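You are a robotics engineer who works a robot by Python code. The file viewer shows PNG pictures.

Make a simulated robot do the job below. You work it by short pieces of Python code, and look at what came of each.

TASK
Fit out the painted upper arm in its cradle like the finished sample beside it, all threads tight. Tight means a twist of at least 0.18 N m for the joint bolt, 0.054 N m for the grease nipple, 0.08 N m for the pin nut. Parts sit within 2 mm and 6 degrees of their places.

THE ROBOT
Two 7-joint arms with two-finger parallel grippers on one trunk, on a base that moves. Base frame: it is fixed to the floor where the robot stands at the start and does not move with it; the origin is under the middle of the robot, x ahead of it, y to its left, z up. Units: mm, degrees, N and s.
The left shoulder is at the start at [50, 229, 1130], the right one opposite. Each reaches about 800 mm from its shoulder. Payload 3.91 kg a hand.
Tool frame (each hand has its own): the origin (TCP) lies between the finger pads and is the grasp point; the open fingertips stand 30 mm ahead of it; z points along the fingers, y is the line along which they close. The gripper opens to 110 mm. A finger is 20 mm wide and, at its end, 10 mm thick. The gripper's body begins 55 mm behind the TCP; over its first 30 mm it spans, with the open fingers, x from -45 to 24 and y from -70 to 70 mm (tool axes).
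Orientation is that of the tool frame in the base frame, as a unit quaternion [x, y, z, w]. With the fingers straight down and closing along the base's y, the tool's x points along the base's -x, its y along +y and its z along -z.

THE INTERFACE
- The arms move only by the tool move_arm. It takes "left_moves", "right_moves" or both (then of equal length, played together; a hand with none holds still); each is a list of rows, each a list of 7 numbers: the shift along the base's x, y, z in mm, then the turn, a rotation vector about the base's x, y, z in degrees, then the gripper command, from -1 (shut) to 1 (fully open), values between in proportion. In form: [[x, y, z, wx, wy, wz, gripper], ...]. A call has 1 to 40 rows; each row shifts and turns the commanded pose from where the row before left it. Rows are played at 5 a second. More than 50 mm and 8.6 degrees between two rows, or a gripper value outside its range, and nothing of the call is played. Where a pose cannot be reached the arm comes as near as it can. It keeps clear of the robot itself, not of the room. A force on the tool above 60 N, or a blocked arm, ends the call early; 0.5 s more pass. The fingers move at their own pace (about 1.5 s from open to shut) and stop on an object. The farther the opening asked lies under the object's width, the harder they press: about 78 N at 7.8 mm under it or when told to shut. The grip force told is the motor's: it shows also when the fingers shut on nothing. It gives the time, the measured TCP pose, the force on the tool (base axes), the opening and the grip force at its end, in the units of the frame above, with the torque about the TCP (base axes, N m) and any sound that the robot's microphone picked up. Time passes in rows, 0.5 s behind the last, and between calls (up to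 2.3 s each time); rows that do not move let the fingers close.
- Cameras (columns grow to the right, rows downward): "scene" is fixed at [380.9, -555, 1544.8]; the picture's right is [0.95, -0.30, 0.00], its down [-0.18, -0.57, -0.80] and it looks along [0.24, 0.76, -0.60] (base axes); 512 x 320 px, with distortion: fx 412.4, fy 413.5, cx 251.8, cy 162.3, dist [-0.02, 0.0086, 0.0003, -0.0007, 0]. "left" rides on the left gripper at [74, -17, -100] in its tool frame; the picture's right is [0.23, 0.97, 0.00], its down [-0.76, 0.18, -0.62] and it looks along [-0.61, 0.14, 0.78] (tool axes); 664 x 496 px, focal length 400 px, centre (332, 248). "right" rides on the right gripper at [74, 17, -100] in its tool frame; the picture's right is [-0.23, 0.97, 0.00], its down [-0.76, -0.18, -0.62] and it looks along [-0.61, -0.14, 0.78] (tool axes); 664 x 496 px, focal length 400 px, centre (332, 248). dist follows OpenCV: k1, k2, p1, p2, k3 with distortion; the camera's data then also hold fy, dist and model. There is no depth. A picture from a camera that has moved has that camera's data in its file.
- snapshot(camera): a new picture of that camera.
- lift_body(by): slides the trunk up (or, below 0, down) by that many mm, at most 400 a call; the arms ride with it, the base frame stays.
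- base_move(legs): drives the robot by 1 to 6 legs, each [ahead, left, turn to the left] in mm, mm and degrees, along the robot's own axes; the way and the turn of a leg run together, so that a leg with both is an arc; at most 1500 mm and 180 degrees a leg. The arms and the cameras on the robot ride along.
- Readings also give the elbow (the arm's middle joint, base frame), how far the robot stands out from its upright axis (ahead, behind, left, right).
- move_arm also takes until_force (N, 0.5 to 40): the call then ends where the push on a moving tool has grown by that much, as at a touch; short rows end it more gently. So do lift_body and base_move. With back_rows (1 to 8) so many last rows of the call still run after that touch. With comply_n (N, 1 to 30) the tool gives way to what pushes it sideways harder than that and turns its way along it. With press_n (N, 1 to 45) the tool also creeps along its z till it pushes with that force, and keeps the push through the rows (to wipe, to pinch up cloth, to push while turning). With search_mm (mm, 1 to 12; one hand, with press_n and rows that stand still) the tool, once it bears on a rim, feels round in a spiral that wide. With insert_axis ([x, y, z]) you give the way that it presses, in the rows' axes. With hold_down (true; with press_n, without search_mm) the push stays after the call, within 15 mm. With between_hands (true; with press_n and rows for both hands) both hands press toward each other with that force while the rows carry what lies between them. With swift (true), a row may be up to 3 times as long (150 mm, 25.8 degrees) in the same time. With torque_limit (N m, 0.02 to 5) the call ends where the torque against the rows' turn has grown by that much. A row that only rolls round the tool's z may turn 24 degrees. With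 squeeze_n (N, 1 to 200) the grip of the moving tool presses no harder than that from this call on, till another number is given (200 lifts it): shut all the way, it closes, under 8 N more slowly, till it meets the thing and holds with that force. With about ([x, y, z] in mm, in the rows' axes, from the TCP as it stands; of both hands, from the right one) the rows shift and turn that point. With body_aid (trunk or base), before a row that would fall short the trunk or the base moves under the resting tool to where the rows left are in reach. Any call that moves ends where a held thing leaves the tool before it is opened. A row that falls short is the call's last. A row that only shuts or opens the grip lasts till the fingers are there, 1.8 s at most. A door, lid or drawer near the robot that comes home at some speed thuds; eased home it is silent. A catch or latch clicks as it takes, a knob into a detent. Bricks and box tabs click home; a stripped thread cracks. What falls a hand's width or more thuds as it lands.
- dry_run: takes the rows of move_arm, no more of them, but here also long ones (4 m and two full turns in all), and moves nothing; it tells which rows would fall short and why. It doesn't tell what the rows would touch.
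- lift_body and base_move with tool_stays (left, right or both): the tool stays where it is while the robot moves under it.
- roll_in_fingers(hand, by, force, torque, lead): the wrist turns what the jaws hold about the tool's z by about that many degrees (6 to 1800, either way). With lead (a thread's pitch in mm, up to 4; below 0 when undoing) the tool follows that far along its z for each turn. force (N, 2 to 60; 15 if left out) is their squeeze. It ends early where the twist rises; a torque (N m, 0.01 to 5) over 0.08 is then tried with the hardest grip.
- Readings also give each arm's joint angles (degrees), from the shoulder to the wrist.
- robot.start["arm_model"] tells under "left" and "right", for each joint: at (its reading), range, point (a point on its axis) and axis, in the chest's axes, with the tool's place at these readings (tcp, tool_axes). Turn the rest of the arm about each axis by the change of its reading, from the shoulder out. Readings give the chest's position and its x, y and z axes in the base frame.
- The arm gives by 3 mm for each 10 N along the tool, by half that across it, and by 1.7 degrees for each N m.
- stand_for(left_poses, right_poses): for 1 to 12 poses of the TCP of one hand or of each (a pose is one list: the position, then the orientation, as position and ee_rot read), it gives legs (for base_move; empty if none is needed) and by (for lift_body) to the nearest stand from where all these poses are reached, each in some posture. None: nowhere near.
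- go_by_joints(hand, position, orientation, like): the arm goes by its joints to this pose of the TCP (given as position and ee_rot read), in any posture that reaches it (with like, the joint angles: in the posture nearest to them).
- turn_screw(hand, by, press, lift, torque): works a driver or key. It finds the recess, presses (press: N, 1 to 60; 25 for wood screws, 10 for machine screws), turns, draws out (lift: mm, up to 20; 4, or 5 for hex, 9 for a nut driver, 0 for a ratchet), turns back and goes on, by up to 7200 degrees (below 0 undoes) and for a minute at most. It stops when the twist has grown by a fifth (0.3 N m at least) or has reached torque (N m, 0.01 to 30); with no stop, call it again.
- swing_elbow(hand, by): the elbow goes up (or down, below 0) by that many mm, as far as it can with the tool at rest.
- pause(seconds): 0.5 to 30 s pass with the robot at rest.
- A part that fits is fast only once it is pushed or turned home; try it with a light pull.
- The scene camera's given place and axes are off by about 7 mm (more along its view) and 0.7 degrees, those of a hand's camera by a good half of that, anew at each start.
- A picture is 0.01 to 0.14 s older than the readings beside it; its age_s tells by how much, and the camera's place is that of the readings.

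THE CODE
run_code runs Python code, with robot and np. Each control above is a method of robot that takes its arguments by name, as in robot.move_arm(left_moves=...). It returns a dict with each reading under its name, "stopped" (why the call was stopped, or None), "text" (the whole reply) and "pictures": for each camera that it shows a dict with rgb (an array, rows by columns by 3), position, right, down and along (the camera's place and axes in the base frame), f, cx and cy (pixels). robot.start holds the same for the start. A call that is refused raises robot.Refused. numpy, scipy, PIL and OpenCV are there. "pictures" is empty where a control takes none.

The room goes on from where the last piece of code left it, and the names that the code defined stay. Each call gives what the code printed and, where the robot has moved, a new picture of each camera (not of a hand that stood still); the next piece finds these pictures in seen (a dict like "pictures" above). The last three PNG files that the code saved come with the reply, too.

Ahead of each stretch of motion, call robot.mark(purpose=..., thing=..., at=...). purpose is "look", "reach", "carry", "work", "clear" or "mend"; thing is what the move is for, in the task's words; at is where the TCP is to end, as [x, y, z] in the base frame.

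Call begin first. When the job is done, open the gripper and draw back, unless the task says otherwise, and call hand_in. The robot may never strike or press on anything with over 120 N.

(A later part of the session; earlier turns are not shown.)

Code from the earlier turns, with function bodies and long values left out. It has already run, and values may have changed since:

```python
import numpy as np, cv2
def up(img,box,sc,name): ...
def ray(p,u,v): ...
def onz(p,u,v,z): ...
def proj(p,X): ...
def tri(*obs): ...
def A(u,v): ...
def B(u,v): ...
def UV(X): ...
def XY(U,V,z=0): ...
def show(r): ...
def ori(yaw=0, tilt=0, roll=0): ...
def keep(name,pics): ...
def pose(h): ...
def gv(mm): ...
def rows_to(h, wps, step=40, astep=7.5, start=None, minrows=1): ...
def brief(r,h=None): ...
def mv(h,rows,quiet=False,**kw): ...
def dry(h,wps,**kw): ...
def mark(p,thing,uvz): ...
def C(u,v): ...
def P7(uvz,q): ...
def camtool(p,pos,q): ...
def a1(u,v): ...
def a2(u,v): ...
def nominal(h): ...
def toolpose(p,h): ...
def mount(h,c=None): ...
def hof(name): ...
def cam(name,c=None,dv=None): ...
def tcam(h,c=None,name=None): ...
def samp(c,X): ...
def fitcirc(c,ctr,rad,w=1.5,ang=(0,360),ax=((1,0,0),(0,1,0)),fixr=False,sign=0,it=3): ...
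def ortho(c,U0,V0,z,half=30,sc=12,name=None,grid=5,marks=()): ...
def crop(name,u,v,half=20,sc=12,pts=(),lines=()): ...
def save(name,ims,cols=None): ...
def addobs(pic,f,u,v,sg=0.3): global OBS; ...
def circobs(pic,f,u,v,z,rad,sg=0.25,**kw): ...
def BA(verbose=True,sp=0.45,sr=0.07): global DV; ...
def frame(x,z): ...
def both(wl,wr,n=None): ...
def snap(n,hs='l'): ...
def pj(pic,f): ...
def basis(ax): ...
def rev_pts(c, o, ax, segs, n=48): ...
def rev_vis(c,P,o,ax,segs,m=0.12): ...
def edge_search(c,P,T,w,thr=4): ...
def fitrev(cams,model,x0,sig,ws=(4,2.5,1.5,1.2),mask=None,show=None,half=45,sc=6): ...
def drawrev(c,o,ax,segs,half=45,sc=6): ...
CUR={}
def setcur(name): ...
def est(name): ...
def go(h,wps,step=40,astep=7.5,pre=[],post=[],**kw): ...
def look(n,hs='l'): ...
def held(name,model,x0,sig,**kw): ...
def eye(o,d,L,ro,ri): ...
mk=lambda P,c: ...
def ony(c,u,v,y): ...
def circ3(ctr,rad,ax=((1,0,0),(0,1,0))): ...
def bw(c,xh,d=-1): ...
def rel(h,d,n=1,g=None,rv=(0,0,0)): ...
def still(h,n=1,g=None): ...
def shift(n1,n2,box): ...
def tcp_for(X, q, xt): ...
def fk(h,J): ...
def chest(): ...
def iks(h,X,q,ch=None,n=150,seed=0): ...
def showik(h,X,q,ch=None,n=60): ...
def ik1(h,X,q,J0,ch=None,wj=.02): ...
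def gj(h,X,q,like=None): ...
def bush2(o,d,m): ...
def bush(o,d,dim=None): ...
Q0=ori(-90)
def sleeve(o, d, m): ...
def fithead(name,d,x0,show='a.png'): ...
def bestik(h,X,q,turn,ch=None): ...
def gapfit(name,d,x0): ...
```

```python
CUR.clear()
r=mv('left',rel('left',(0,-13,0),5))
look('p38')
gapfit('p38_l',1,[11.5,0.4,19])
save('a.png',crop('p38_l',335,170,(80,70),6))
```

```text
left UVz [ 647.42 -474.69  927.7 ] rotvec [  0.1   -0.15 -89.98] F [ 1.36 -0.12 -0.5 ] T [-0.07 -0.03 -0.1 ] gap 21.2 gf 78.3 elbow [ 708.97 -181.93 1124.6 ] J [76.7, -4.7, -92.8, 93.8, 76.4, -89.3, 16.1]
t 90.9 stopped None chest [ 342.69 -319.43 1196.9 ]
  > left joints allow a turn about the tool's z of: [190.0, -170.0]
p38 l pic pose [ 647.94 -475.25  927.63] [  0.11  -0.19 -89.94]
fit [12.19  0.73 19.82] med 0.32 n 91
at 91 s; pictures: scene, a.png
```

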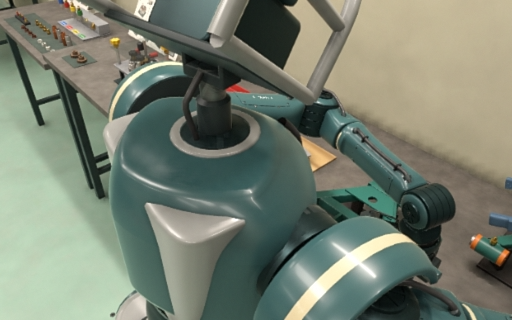

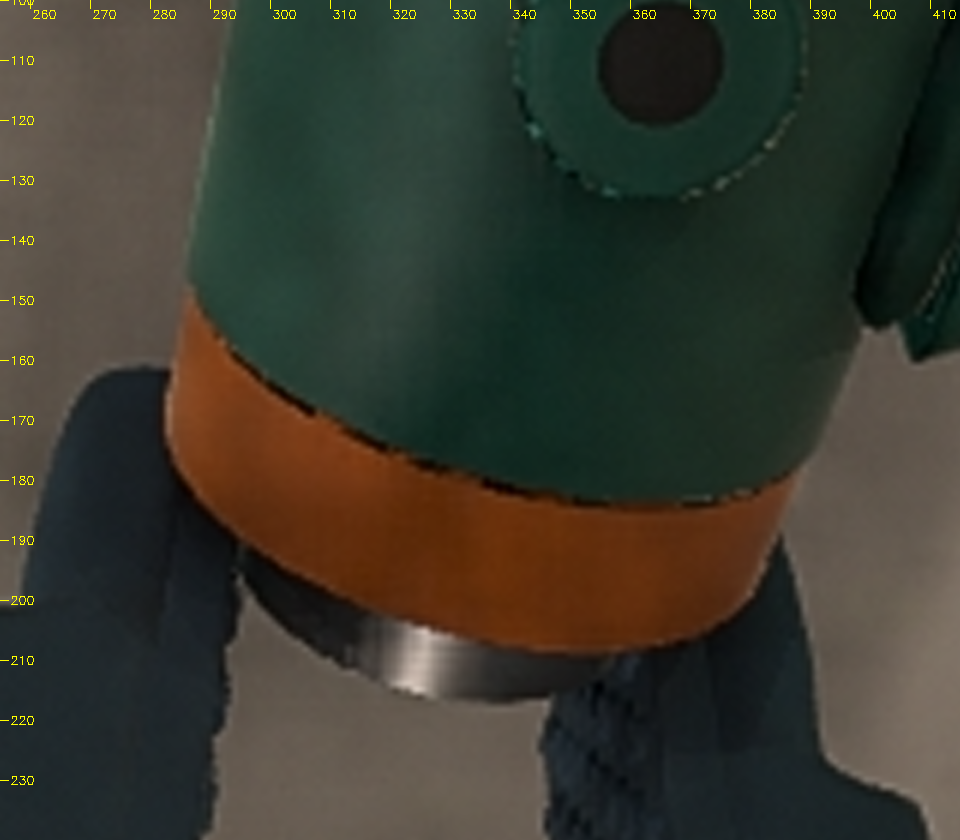

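```python
mark('mend','sleeve',(647.3,-474.5,927.8))
CUR.clear()
r=mv('left',still('left',1,gv(28))+rel('left',(0,-1.7,0),1,gv(28))+still('left',3,-1),quiet=True)
look('p39')
gapfit('p39_l',1,[13.8,0.4,19])
r=mv('left',rel('left',(0,-12,0),2),quiet=True)
look('p40')
x=fithead('p40_l',1,[7.8,0.05,18.6,0.005,0.005])
```

```text
p39 l pic pose [ 646.99 -477.62  929.35] [  0.12  -0.22 -89.88]
fit [14.15  0.6  20.62] med 0.3 n 91
p40 l pic pose [ 647.85 -489.96  928.16] [  0.11  -0.13 -89.83]
fit [ 7.7  -0.02 19.29  0.03  0.02] med 0.14 n 123
at 93 s; pictures: scene, left, a.png
```

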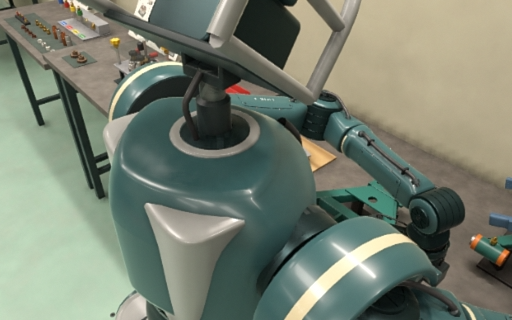

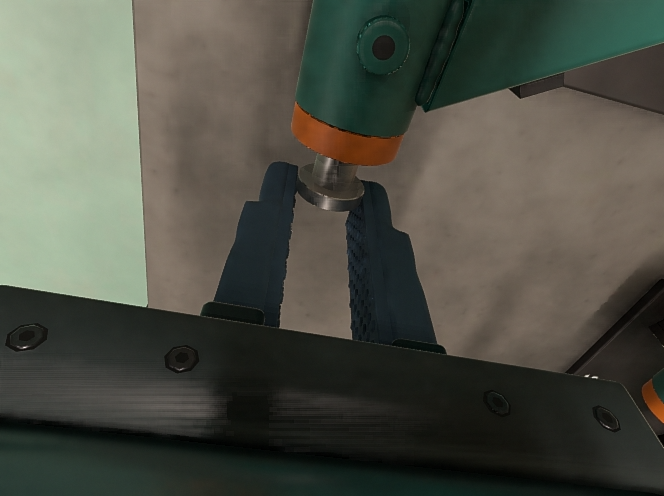

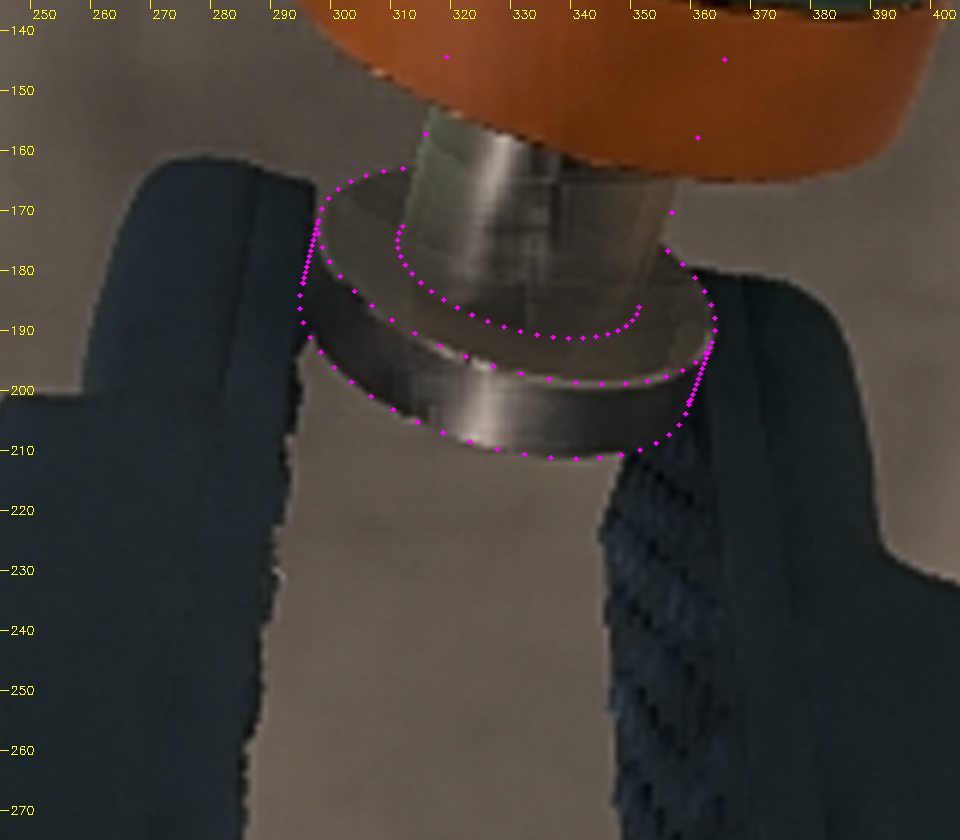

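```python
mark('work','sleeve',(647.3,-474.5,927.8))
CUR.clear()
r=mv('left',rel('left',(0,12,0),2)+rel('left',(0,16,0),8),until_force=36)
look('p41')
gapfit('p41_l',1,[12,0.4,19.5])
save('a.png',crop('p41_l',335,170,(80,70),6))
```

```text
left UVz [ 646.29 -473.48  928.6 ] rotvec [ -1.29  -1.96 -90.13] F [  3.68 -29.85   0.1 ] T [-0.62 -0.12  0.05] gap 21.2 gf 78.0 elbow [ 715.01 -169.38 1129.3 ] J [76.9, -2.7, -92.9, 96.6, 75.6, -87.1, 16.8]
t 95.7 stopped None chest [ 342.21 -323.02 1198.9 ]
  > left joints allow a turn about the tool's z of: [190.0, -170.0]
p41 l pic pose [ 646.22 -474.34  929.14] [ -1.3   -2.04 -90.02]
fit [11.53  0.29 19.64] med 0.34 n 87
at 96 s; pictures: scene, left, a.png
```

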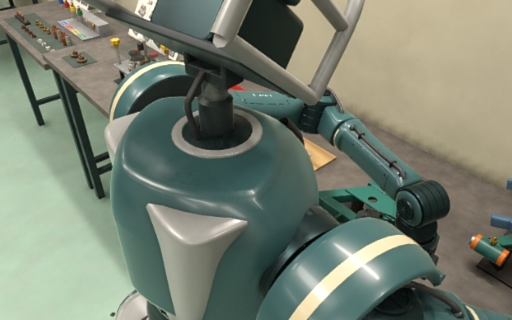

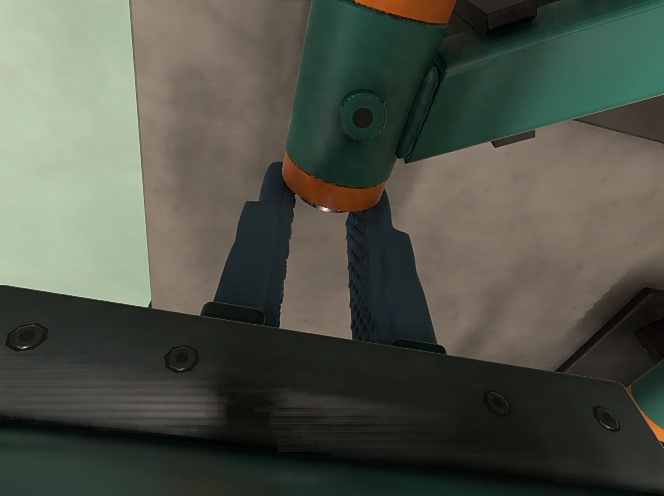

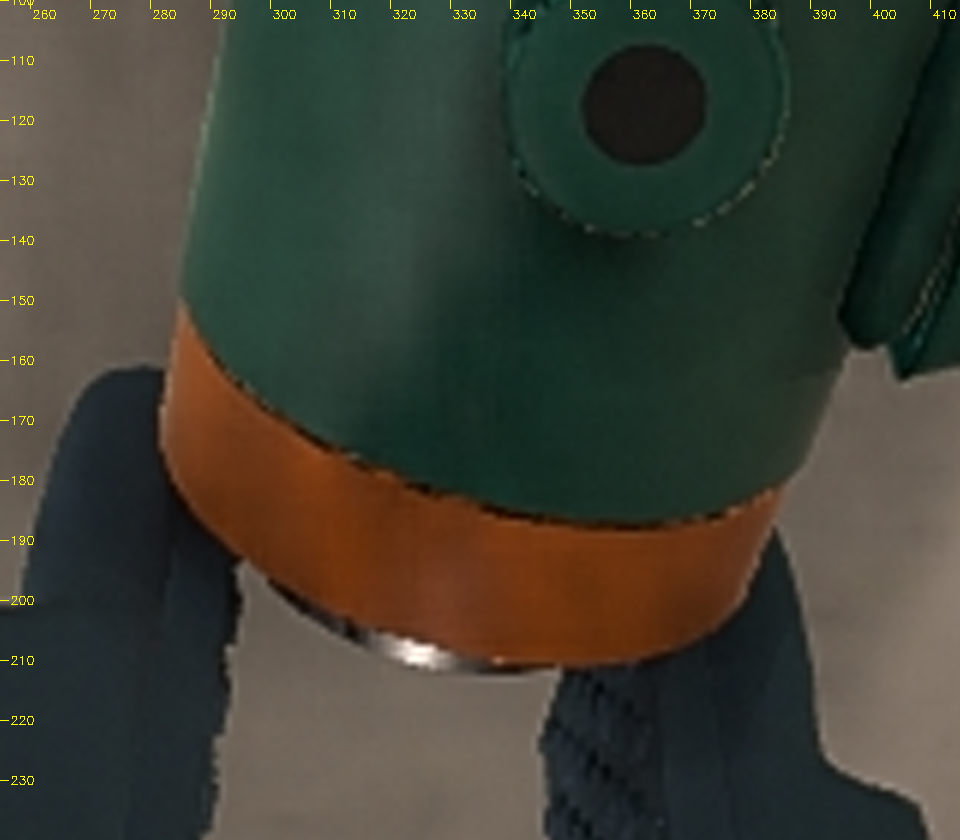

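```python
CUR.clear()
r=mv('left',rel('left',(0,-15,0),5))
look('p42')
gapfit('p42_l',1,[13,0.4,19.5])
save('a.png',crop('p42_l',335,170,(80,70),6))
```

```text
left UVz [ 647.88 -475.96  928.2 ] rotvec [  0.08  -0.27 -89.98] F [ 0.78 -0.75  0.  ] T [ 0.    0.   -0.03] gap 21.1 gf 77.7 elbow [ 710.68 -181.98 1129.6 ] J [77.0, -4.8, -93.1, 93.6, 76.7, -88.9, 16.0]
t 97.1 stopped None chest [ 341.97 -319.36 1199.  ]
  > left joints allow a turn about the tool's z of: [190.0, -170.0]
p42 l pic pose [ 647.56 -476.13  927.94] [  0.13  -0.12 -89.97]
fit [12.93  0.06 19.79] med 0.29 n 90
at 97 s; pictures: scene, a.png
```

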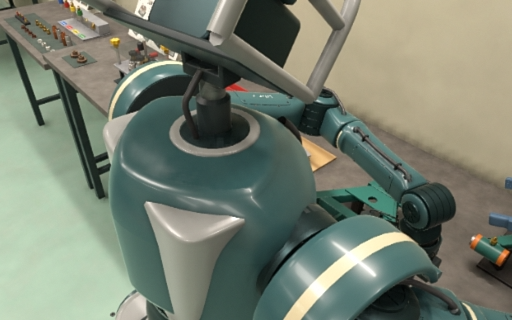

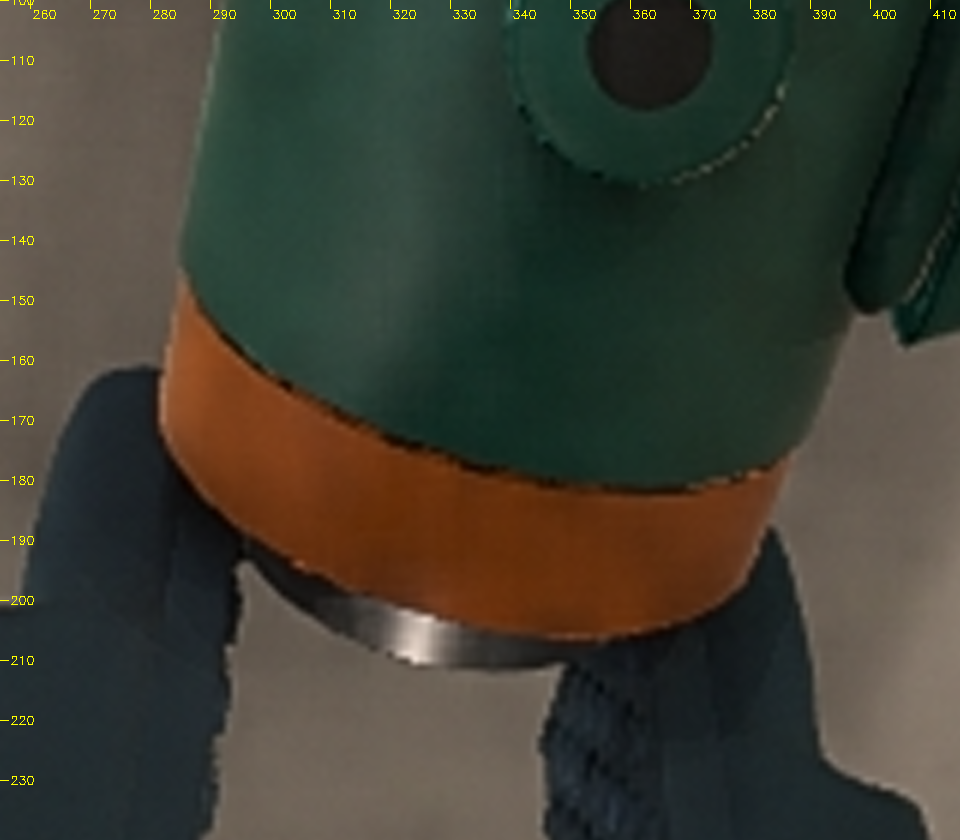

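```python
CUR.clear()
r=mv('left',rel('left',(0,3.2,0),2))
look('p43');gapfit('p43_l',1,[12,0.2,19.5])
P=cam('p43_l')['P']
mark('clear','sleeve',P+[0,-6,50])
CUR.clear()
r=mv('left',still('left',1,gv(30)),quiet=True)
CUR['left']=(XY(*(P+[0,1,0])),pose('left')[1])
r=go('left',[(P+[0,-6,8],Q0,gv(34),10),(P+[0,-4,50],None,None,25)],quiet=True)
look('p44')
save('a.png',crop('p44_l',335,130,(100,110),4))
```

```text
left UVz [ 646.55 -474.45  927.9 ] rotvec [  0.03  -0.52 -90.08] F [ 0.68 -2.32  0.2 ] T [-0.07 -0.04  0.02] gap 21.1 gf 77.6 elbow [ 710.49 -178.45 1130.4 ] J [77.0, -4.3, -93.1, 94.2, 76.6, -88.7, 16.2]
t 97.8 stopped None chest [ 342.  -319.8 1199. ]
  > left joints allow a turn about the tool's z of: [190.0, -170.0]
p43 l pic pose [ 647.24 -474.24  929.66] [ -0.    -0.35 -90.03]
fit [12.06  0.08 19.63] med 0.38 n 91
p44 l pic pose [ 646.32 -477.7   978.92] [ -0.06   0.12 -89.97]
at 100 s; pictures: scene, left, a.png
```

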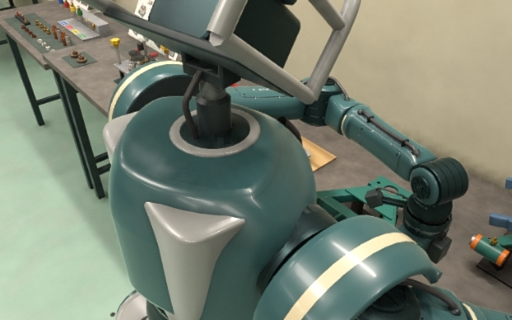

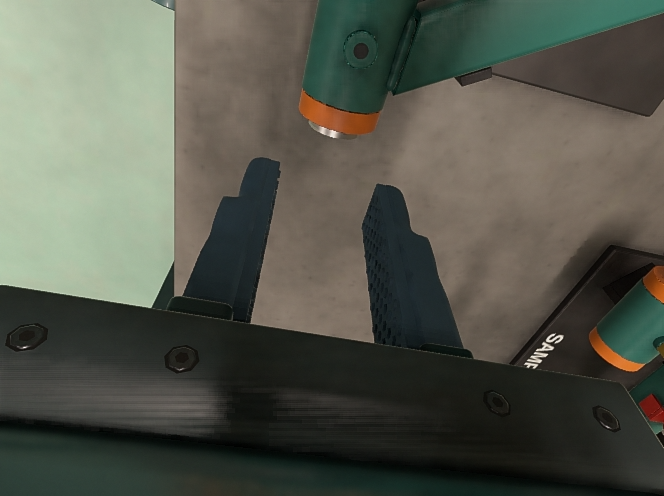

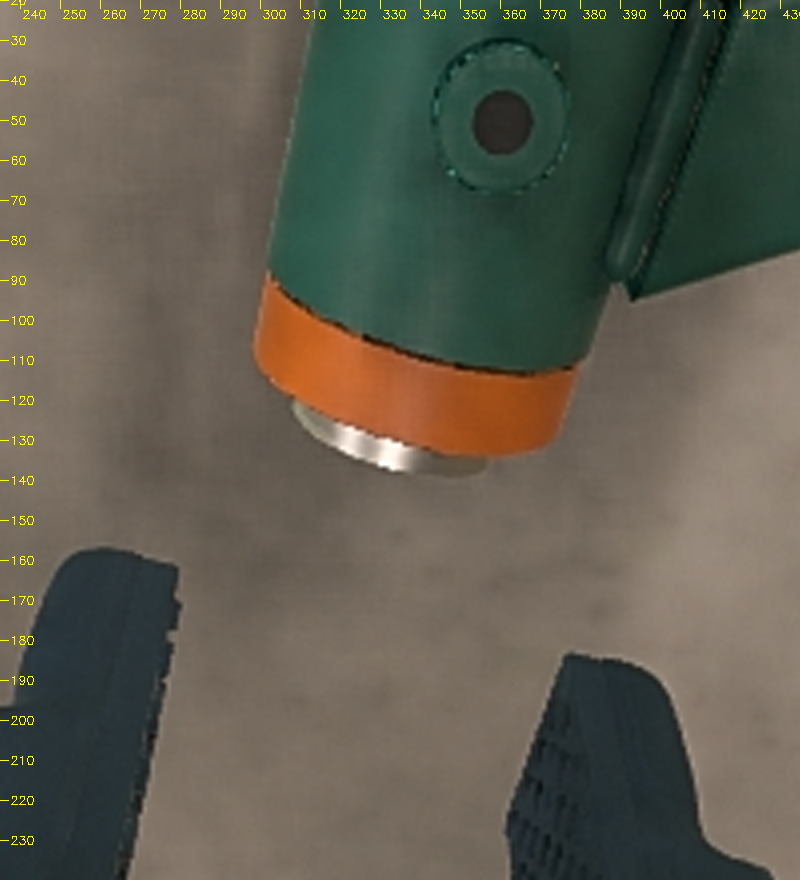

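```python
def stackfit(name,x0,d):
    # x: centre of the bush's outer face, then how far the sleeve's head stands out; d: outward
    c=cam(name)
    return fitrev([c],lambda x:(np.array(x[:3])+[0,d*x[3],-.3],(0,-d,0),[(0,4.7,11.3,11.3,0),(x[3],x[3]+8.7,16.8,16.8,0)]),x0,[2,3,.3,2],ws=(3,2,1.5,1.2),show='b.png',half=55,sc=7)
stackfit('p44_l',[647.5,-462,909,4.7],-1)
mark('reach','sleeve',(671.8,235.3,883))
w=[((660,-400,990),Q0,None,48),((668,-130,990),None,None,48),((671.8,200,950),None,None,48),((671.8,236,912),None,None,25),((671.8,236,883.5),None,None,14)]
d=robot.dry_run(left_moves=rows_to('left',w,start=CUR['left']));print(d['text'])
r=go('left',w)
look('p45')
x=fithead('p45_l',-1,[228-cam('p45_l')['P'][1],0.2,18.8,0,0])
```

```text
fit [ 647.85 -462.35  907.94    4.89] med 0.18 n 106
every row is in reach
left UVz [672.46 234.36 881.8 ] rotvec [  0.12  -0.02 -89.98] F [-0.76 -0.02  0.9 ] T [0.01 0.01 0.01] gap 34.0 gf 0.1 elbow [ 406.52  211.19 1213.8 ] J [71.2, 103.7, -99.5, 96.4, 91.5, -61.7, -90.8]
t 104.2 stopped None chest [ 342.02 -319.49 1198.5 ]
  > left joints allow a turn about the tool's z of: [80.0, -260.0]
p45 l pic pose [673.52 235.61 881.66] [  0.34  -0.07 -89.98]
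fit [-6.72 -0.35 18.46  0.   -0.  ] med 0.18 n 119
at 104 s; pictures: scene, left, b.png, a.png
```

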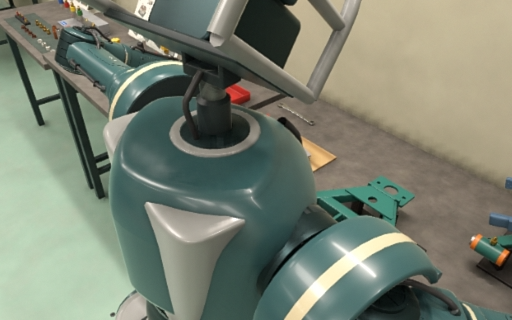

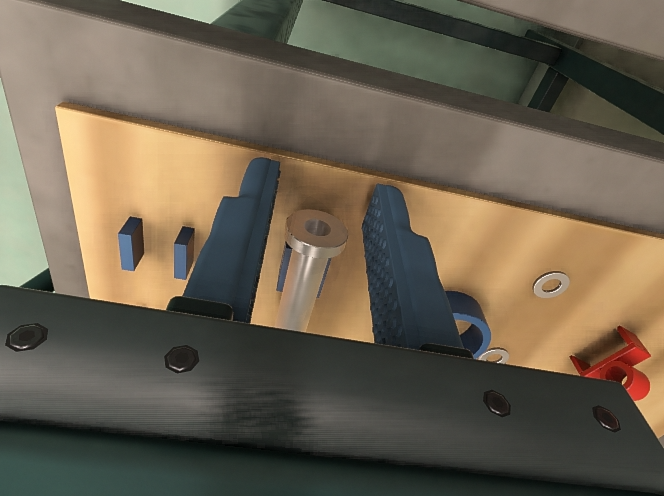

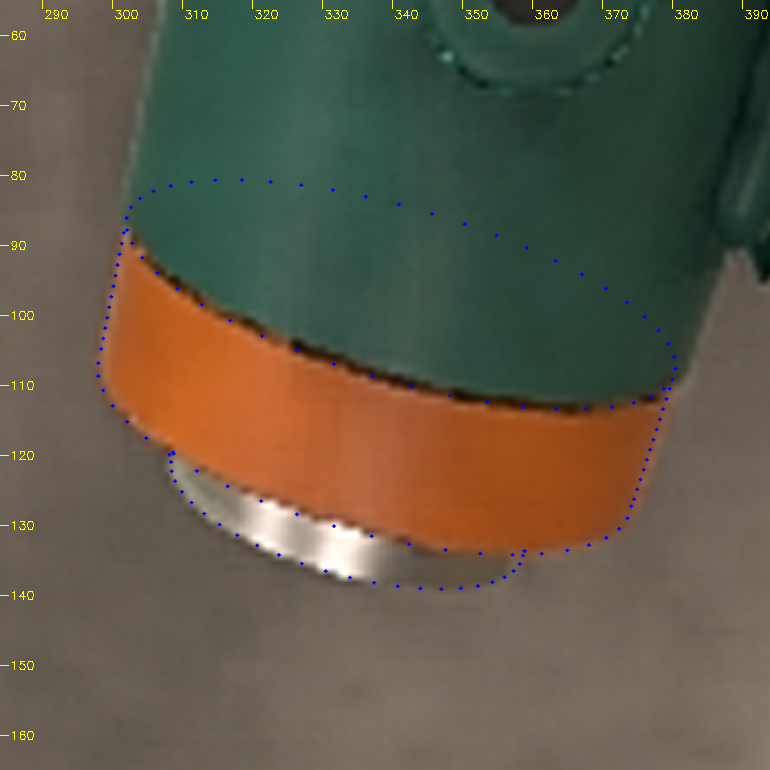

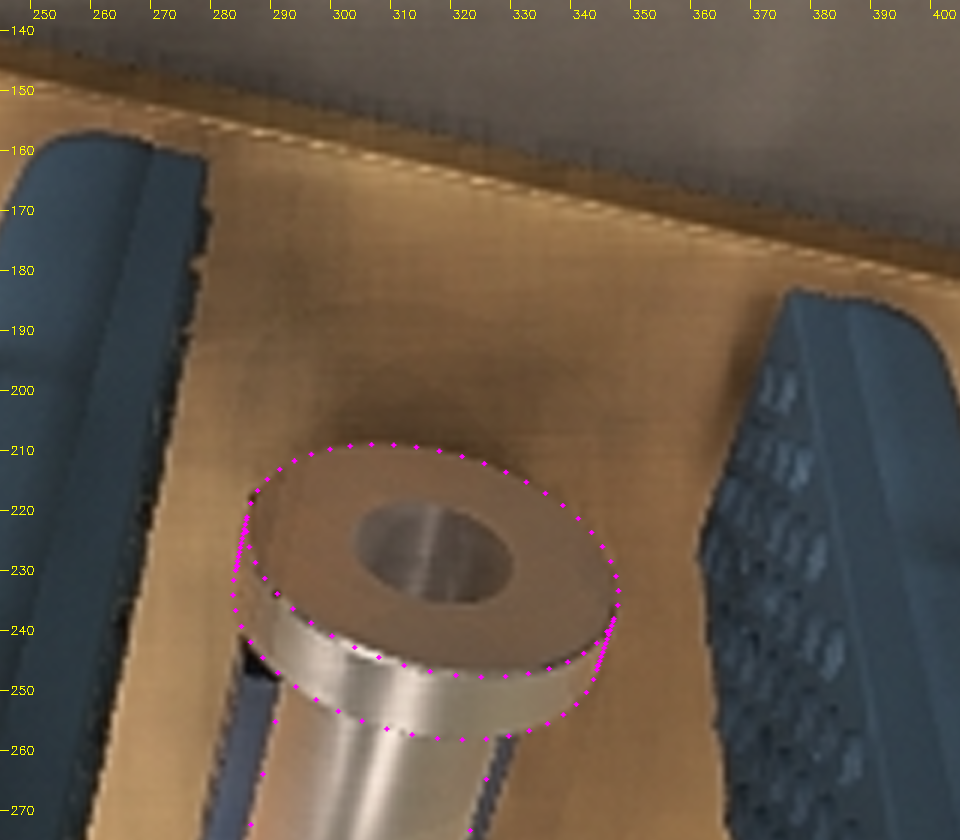

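```python
CUR.clear()
r=mv('left',rel('left',(-.4,0.1,0),1,gv(30))+still('left',3,-1),quiet=True)
look('p46')
x=fithead('p46_l',-1,[-6.8,0.2,18.8,0,0])
xs=np.array([x[0],0.05,18.7])
T=tcp_for((647.8,-79.5,908.8),Q0,xs);print(T)
mark('carry','sleeve',T)
w=[(cam('p46_l')['P']+[0,0,26],Q0,None,20),((660,130,935),None,None,45),((649,-50,935),None,None,45),(T,None,None,12)]
d=robot.dry_run(left_moves=rows_to('left',w+[(T+[0,-70,0],None,None)],start=CUR['left']));print(d['text'])
if 'every row' in d['text']:
    r=go('left',w)
    look('p47','lr')
    c=cam('p47_l')
    x=fithead('p47_l',-1,x)
    print('head',c['P']+c['Q']@x[:3],'tip',c['P']+c['Q']@(x[:3]+67*np.array([-1,x[3],x[4]])))
    save('b.png',crop('p47_r',255,40,45,10))
```

```text
p46 l pic pose [673.45 235.57 881.76] [  0.36  -0.08 -89.96]
fit [-11.88   1.76  25.09  -0.01   0.04] med 0.28 n 104
[647.75 -67.62 927.5 ]
every row is in reach
left UVz [645.75 -66.66 928.8 ] rotvec [ -0.15  -0.1  -89.98] F [ 0.52  0.22 -0.8 ] T [ 0.02 -0.02 -0.03] gap 21.3 gf 78.0 elbow [ 513.51  198.38 1179.8 ] J [69.1, 82.8, -89.7, 140.7, 72.4, -79.1, -23.2]
t 108.5 stopped None chest [ 341.19 -319.69 1201.4 ]
  > left joints allow a turn about the tool's z of: [150.0, -190.0]
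p47 l pic pose [647.85 -66.5  928.28] [ -0.06  -0.13 -89.85]
p47 r pic pose [ 840.73 -549.52 1059.54] [ 50.71  62.64 -66.66]
fit [-12.11   1.67  25.32  -0.01   0.05] med 0.23 n 109
head [648.49 -78.75 903.25] tip [ 647.92 -145.76  900.21]
at 108 s; pictures: scene, left, a.png, b.png
```

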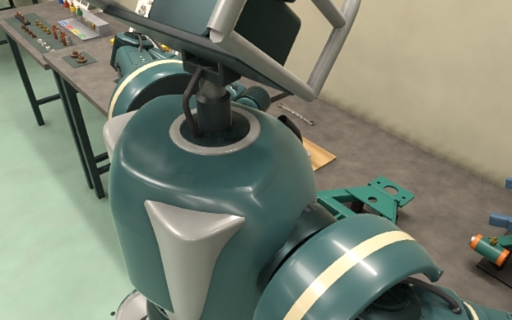

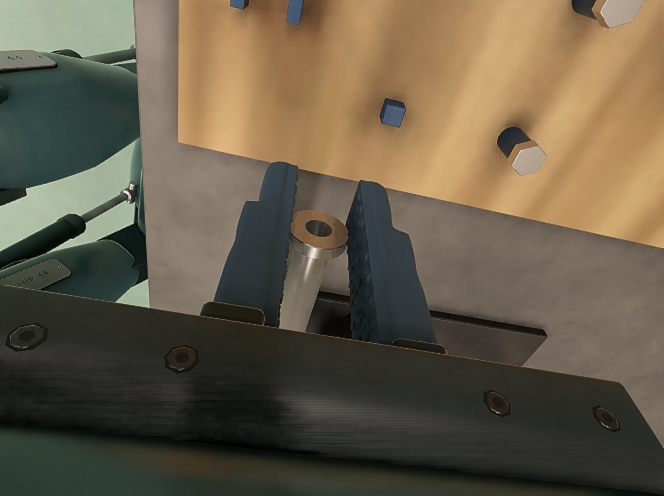

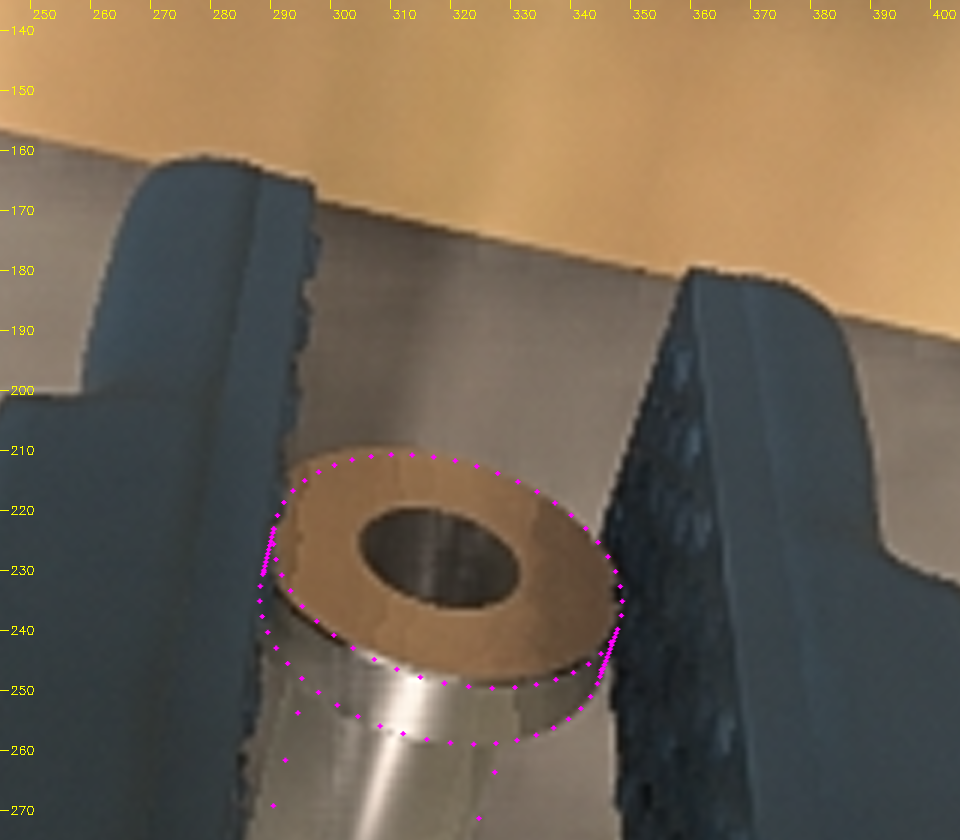

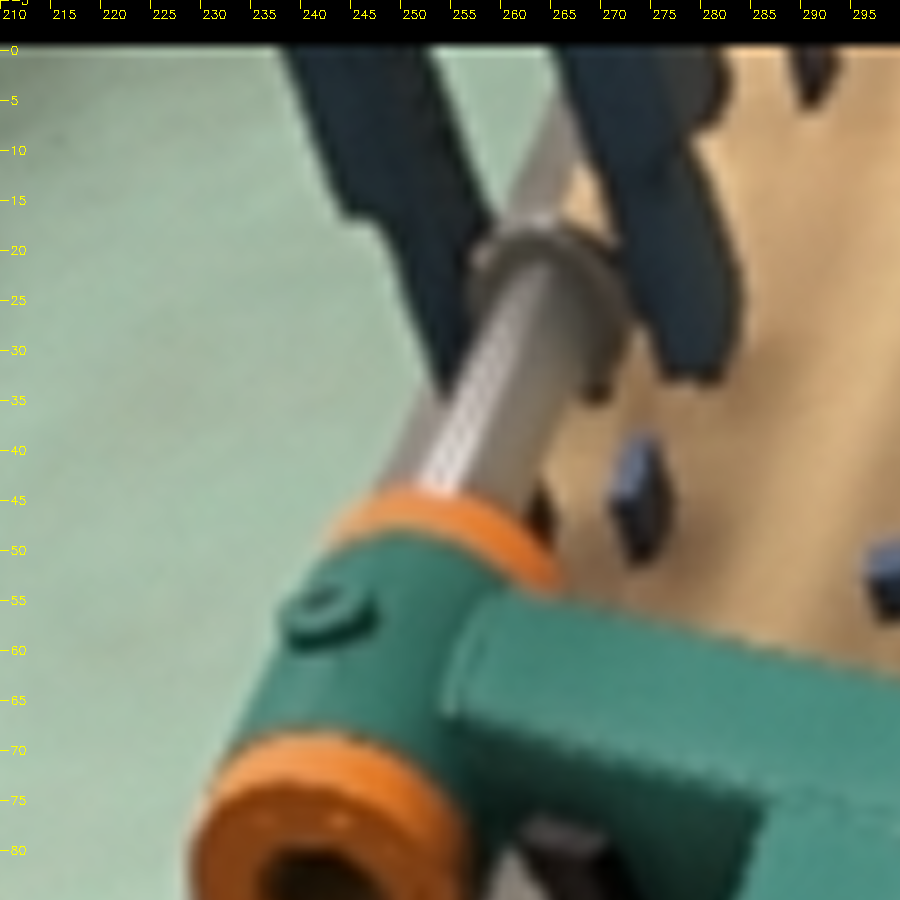

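```python
mark('work','sleeve',(647.8,-139,927.5))
CUR.clear()
r=mv('left',rel('left',(.9,-6,-.7),1)+rel('left',(0,-9,0),3)+rel('left',(0,-52,0),10),until_force=6)
look('p48')
save('a.png',crop('p48_l',315,250,(80,70),6))
```

```text
left UVz [ 648.07 -132.2   926.9 ] rotvec [ -0.12   0.02 -89.98] F [ 1.75  0.05 -3.8 ] T [ 0.06 -0.01  0.05] gap 21.3 gf 77.9 elbow [ 585.85  159.34 1157.3 ] J [71.5, 66.9, -91.5, 140.3, 71.1, -83.9, -8.2]
t 111.8 stopped None chest [ 341.5  -319.71 1200.9 ]
  > left joints allow a turn about the tool's z of: [160.0, -180.0]
p48 l pic pose [ 648.55 -132.77  927.28] [ -0.16   0.12 -89.86]
at 112 s; pictures: scene, left, a.png
```

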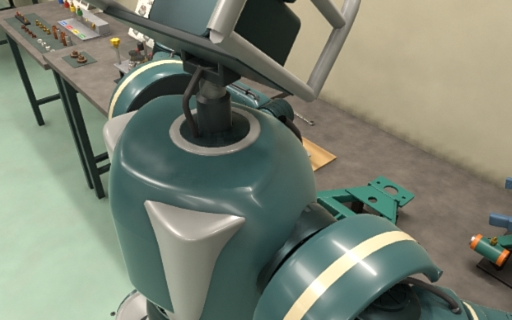

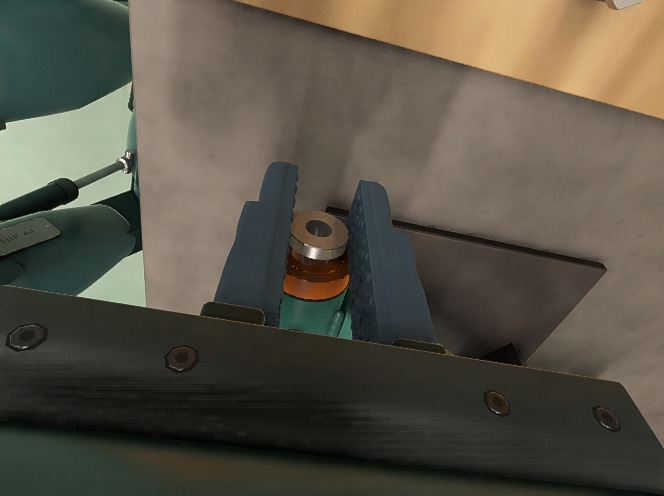

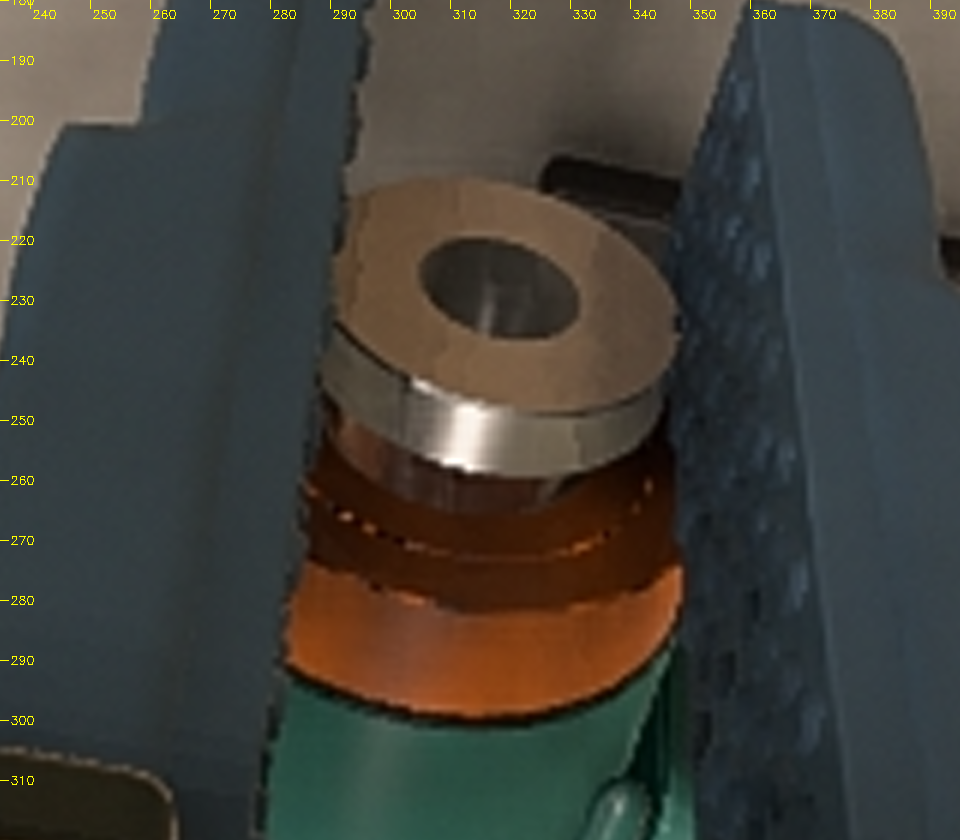

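```python
CUR.clear()
r=mv('left',rel('left',(.4,-5,-1),2)+rel('left',(0,-13,0),7),until_force=30)
look('p49')
save('a.png',crop('p49_l',315,250,(80,70),6))
```

```text
left UVz [ 648.17 -140.22  927.4 ] rotvec [  0.89   1.25 -89.66] F [-0.17 27.35  1.8 ] T [ 0.41  0.02 -0.04] gap 21.3 gf 77.8 elbow [ 600.5   149.43 1151.6 ] J [71.5, 63.4, -91.3, 139.7, 71.1, -86.4, -5.2]
t 113.8 stopped None chest [ 342.1  -317.15 1200.6 ]
  > left joints allow a turn about the tool's z of: [170.0, -180.0]
p49 l pic pose [ 647.38 -139.84  926.8 ] [  0.86   1.18 -89.49]
at 114 s; pictures: scene, left, a.png
```

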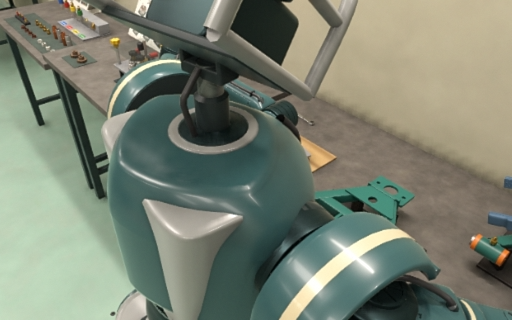

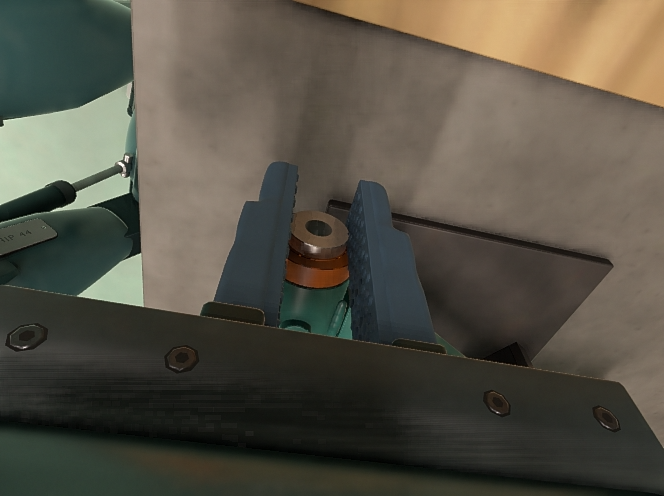

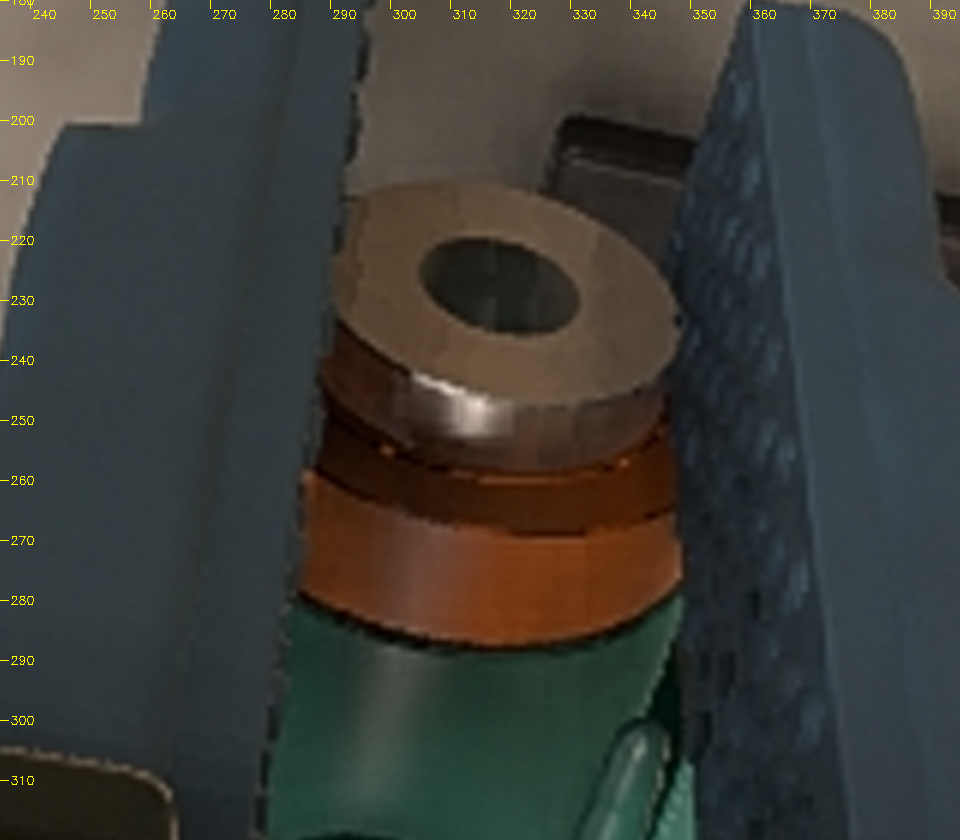

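```python
CUR.clear()
r=mv('left',rel('left',(0,12.5,0),5))
look('p50')
print(shift('p49_l','p50_l',(292,268,345,300)))
save('a.png',crop('p50_l',315,250,(80,70),6))
```

```text
left UVz [ 647.95 -139.7   927.3 ] rotvec [ -0.13   0.02 -90.14] F [-0.31  0.56 -2.7 ] T [ 0.11  0.04 -0.02] gap 21.1 gf 77.2 elbow [ 591.93  156.24 1153.2 ] J [71.2, 65.4, -91.1, 140.1, 71.0, -84.5, -7.0]
t 115.0 stopped None chest [ 341.09 -319.65 1200.8 ]
  > left joints allow a turn about the tool's z of: [170.0, -180.0]
p50 l pic pose [ 646.32 -140.53  926.75] [ -0.08   0.1  -89.9 ]
(array([0.14, 0.35]), 0.953)
at 115 s; pictures: scene, right, a.png
```

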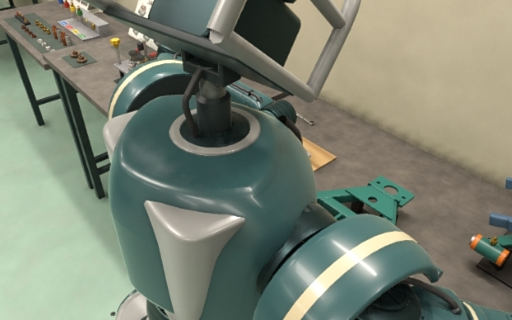

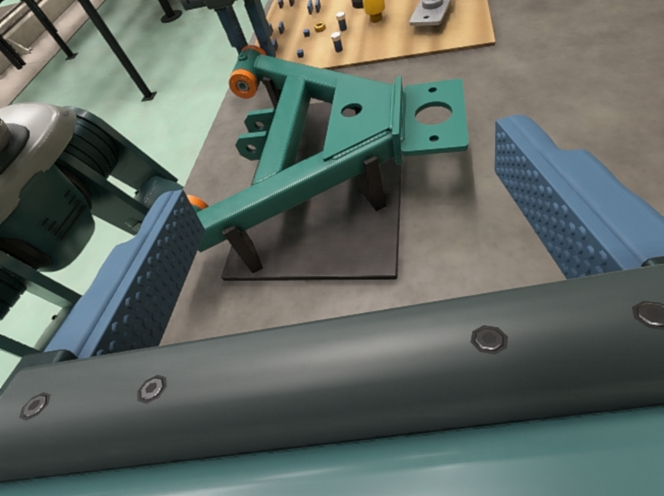

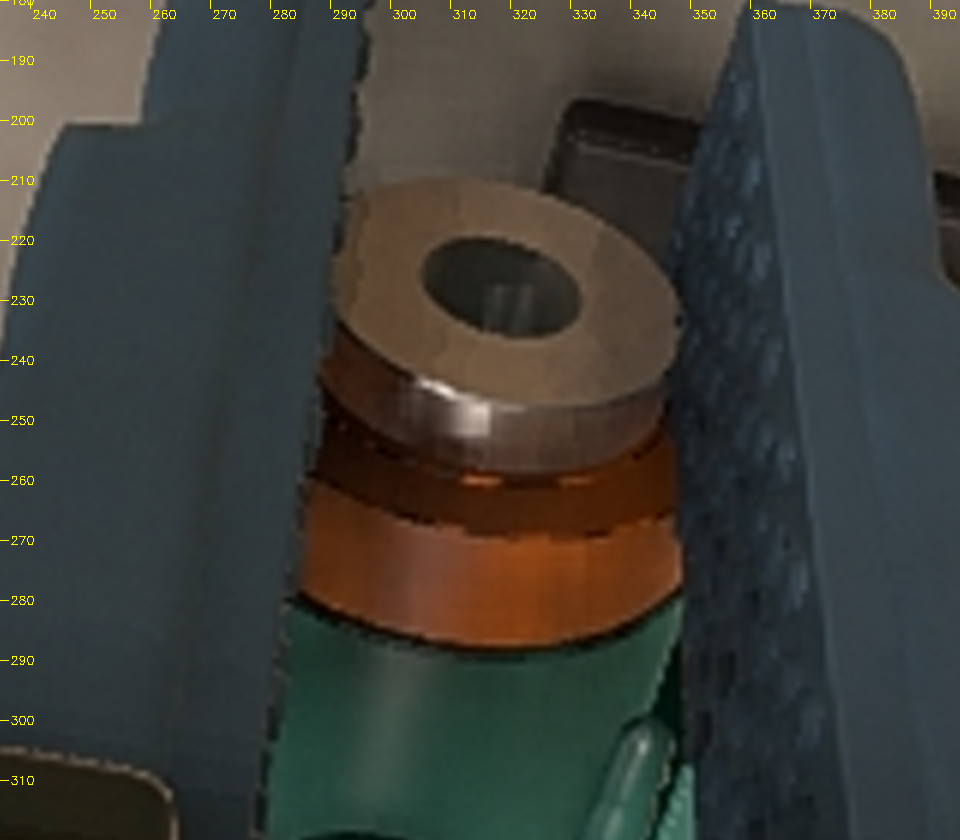

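```python
CUR.clear()
r=mv('left',rel('left',(0,2,-.4),1))
look('p51')
sh=shift('p50_l','p51_l',(292,268,345,300));print(sh)
```

```text
left UVz [ 647.1  -136.98  926.4 ] rotvec [ -0.17  -0.23 -90.14] F [-1.56 -0.66 -0.8 ] T [-0.    0.02 -0.01] gap 21.1 gf 78.2 elbow [ 590.48  156.93 1153.  ] J [71.0, 66.0, -91.1, 140.2, 70.9, -84.1, -7.5]
t 115.5 stopped None chest [ 340.98 -319.39 1200.9 ]
  > left joints allow a turn about the tool's z of: [160.0, -180.0]
p51 l pic pose [ 648.17 -137.25  927.4 ] [ -0.12  -0.12 -89.99]
(array([-2.27,  4.81]), 0.912)
at 116 s; pictures: scene
```

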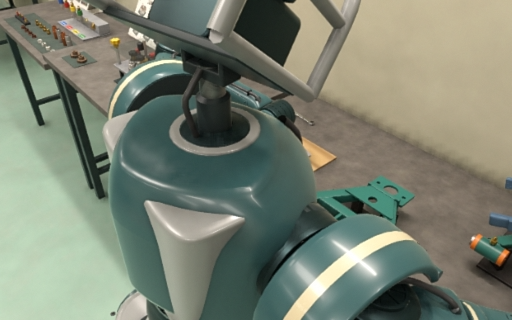

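```python
CUR.clear()
r=mv('left',rel('left',(0,-3.6,0),2))
look('p52');print(shift('p50_l','p52_l',(292,268,345,300)))
mark('clear','sleeve',(647.5,-130,975))
r=mv('left',still('left',1,gv(30)),quiet=True)
X,e=tri((cam('p19_l'),484,299),(cam('p20_l'),507,349),(cam('p24_l'),584,157),(cam('p1_l'),377.8,106.4));print(X,e)
save('a.png',[crop(n,*proj(cam(n),X-[0,0,8])[0],h,int(400/2/h)) for n,h in(('p19_l',25),('p20_l',25),('p24_l',33),('p25_l',33),('p1_l',12),('p0_l',12))]+[crop('s1_r',157,92,20,10),crop('p1_r',181,306,20,10)],4)
```

```text
left UVz [ 648.17 -139.14  927.1 ] rotvec [ -0.1    0.15 -89.98] F [-0.59  1.21 -0.9 ] T [ 0.04  0.   -0.02] gap 21.3 gf 78.1 elbow [ 591.12  152.9  1151.3 ] J [71.0, 65.2, -91.1, 140.0, 70.9, -84.4, -6.9]
t 116.1 stopped None chest [ 340.93 -319.26 1200.9 ]
  > left joints allow a turn about the tool's z of: [170.0, -180.0]
p52 l pic pose [ 647.68 -139.1   925.8 ] [ -0.09   0.05 -89.92]
(array([-0.42,  0.57]), 0.968)
[727.12 144.81 858.06] [0.2, 0.62, 1.17, 0.43]
at 117 s; pictures: scene, left, a.png
```

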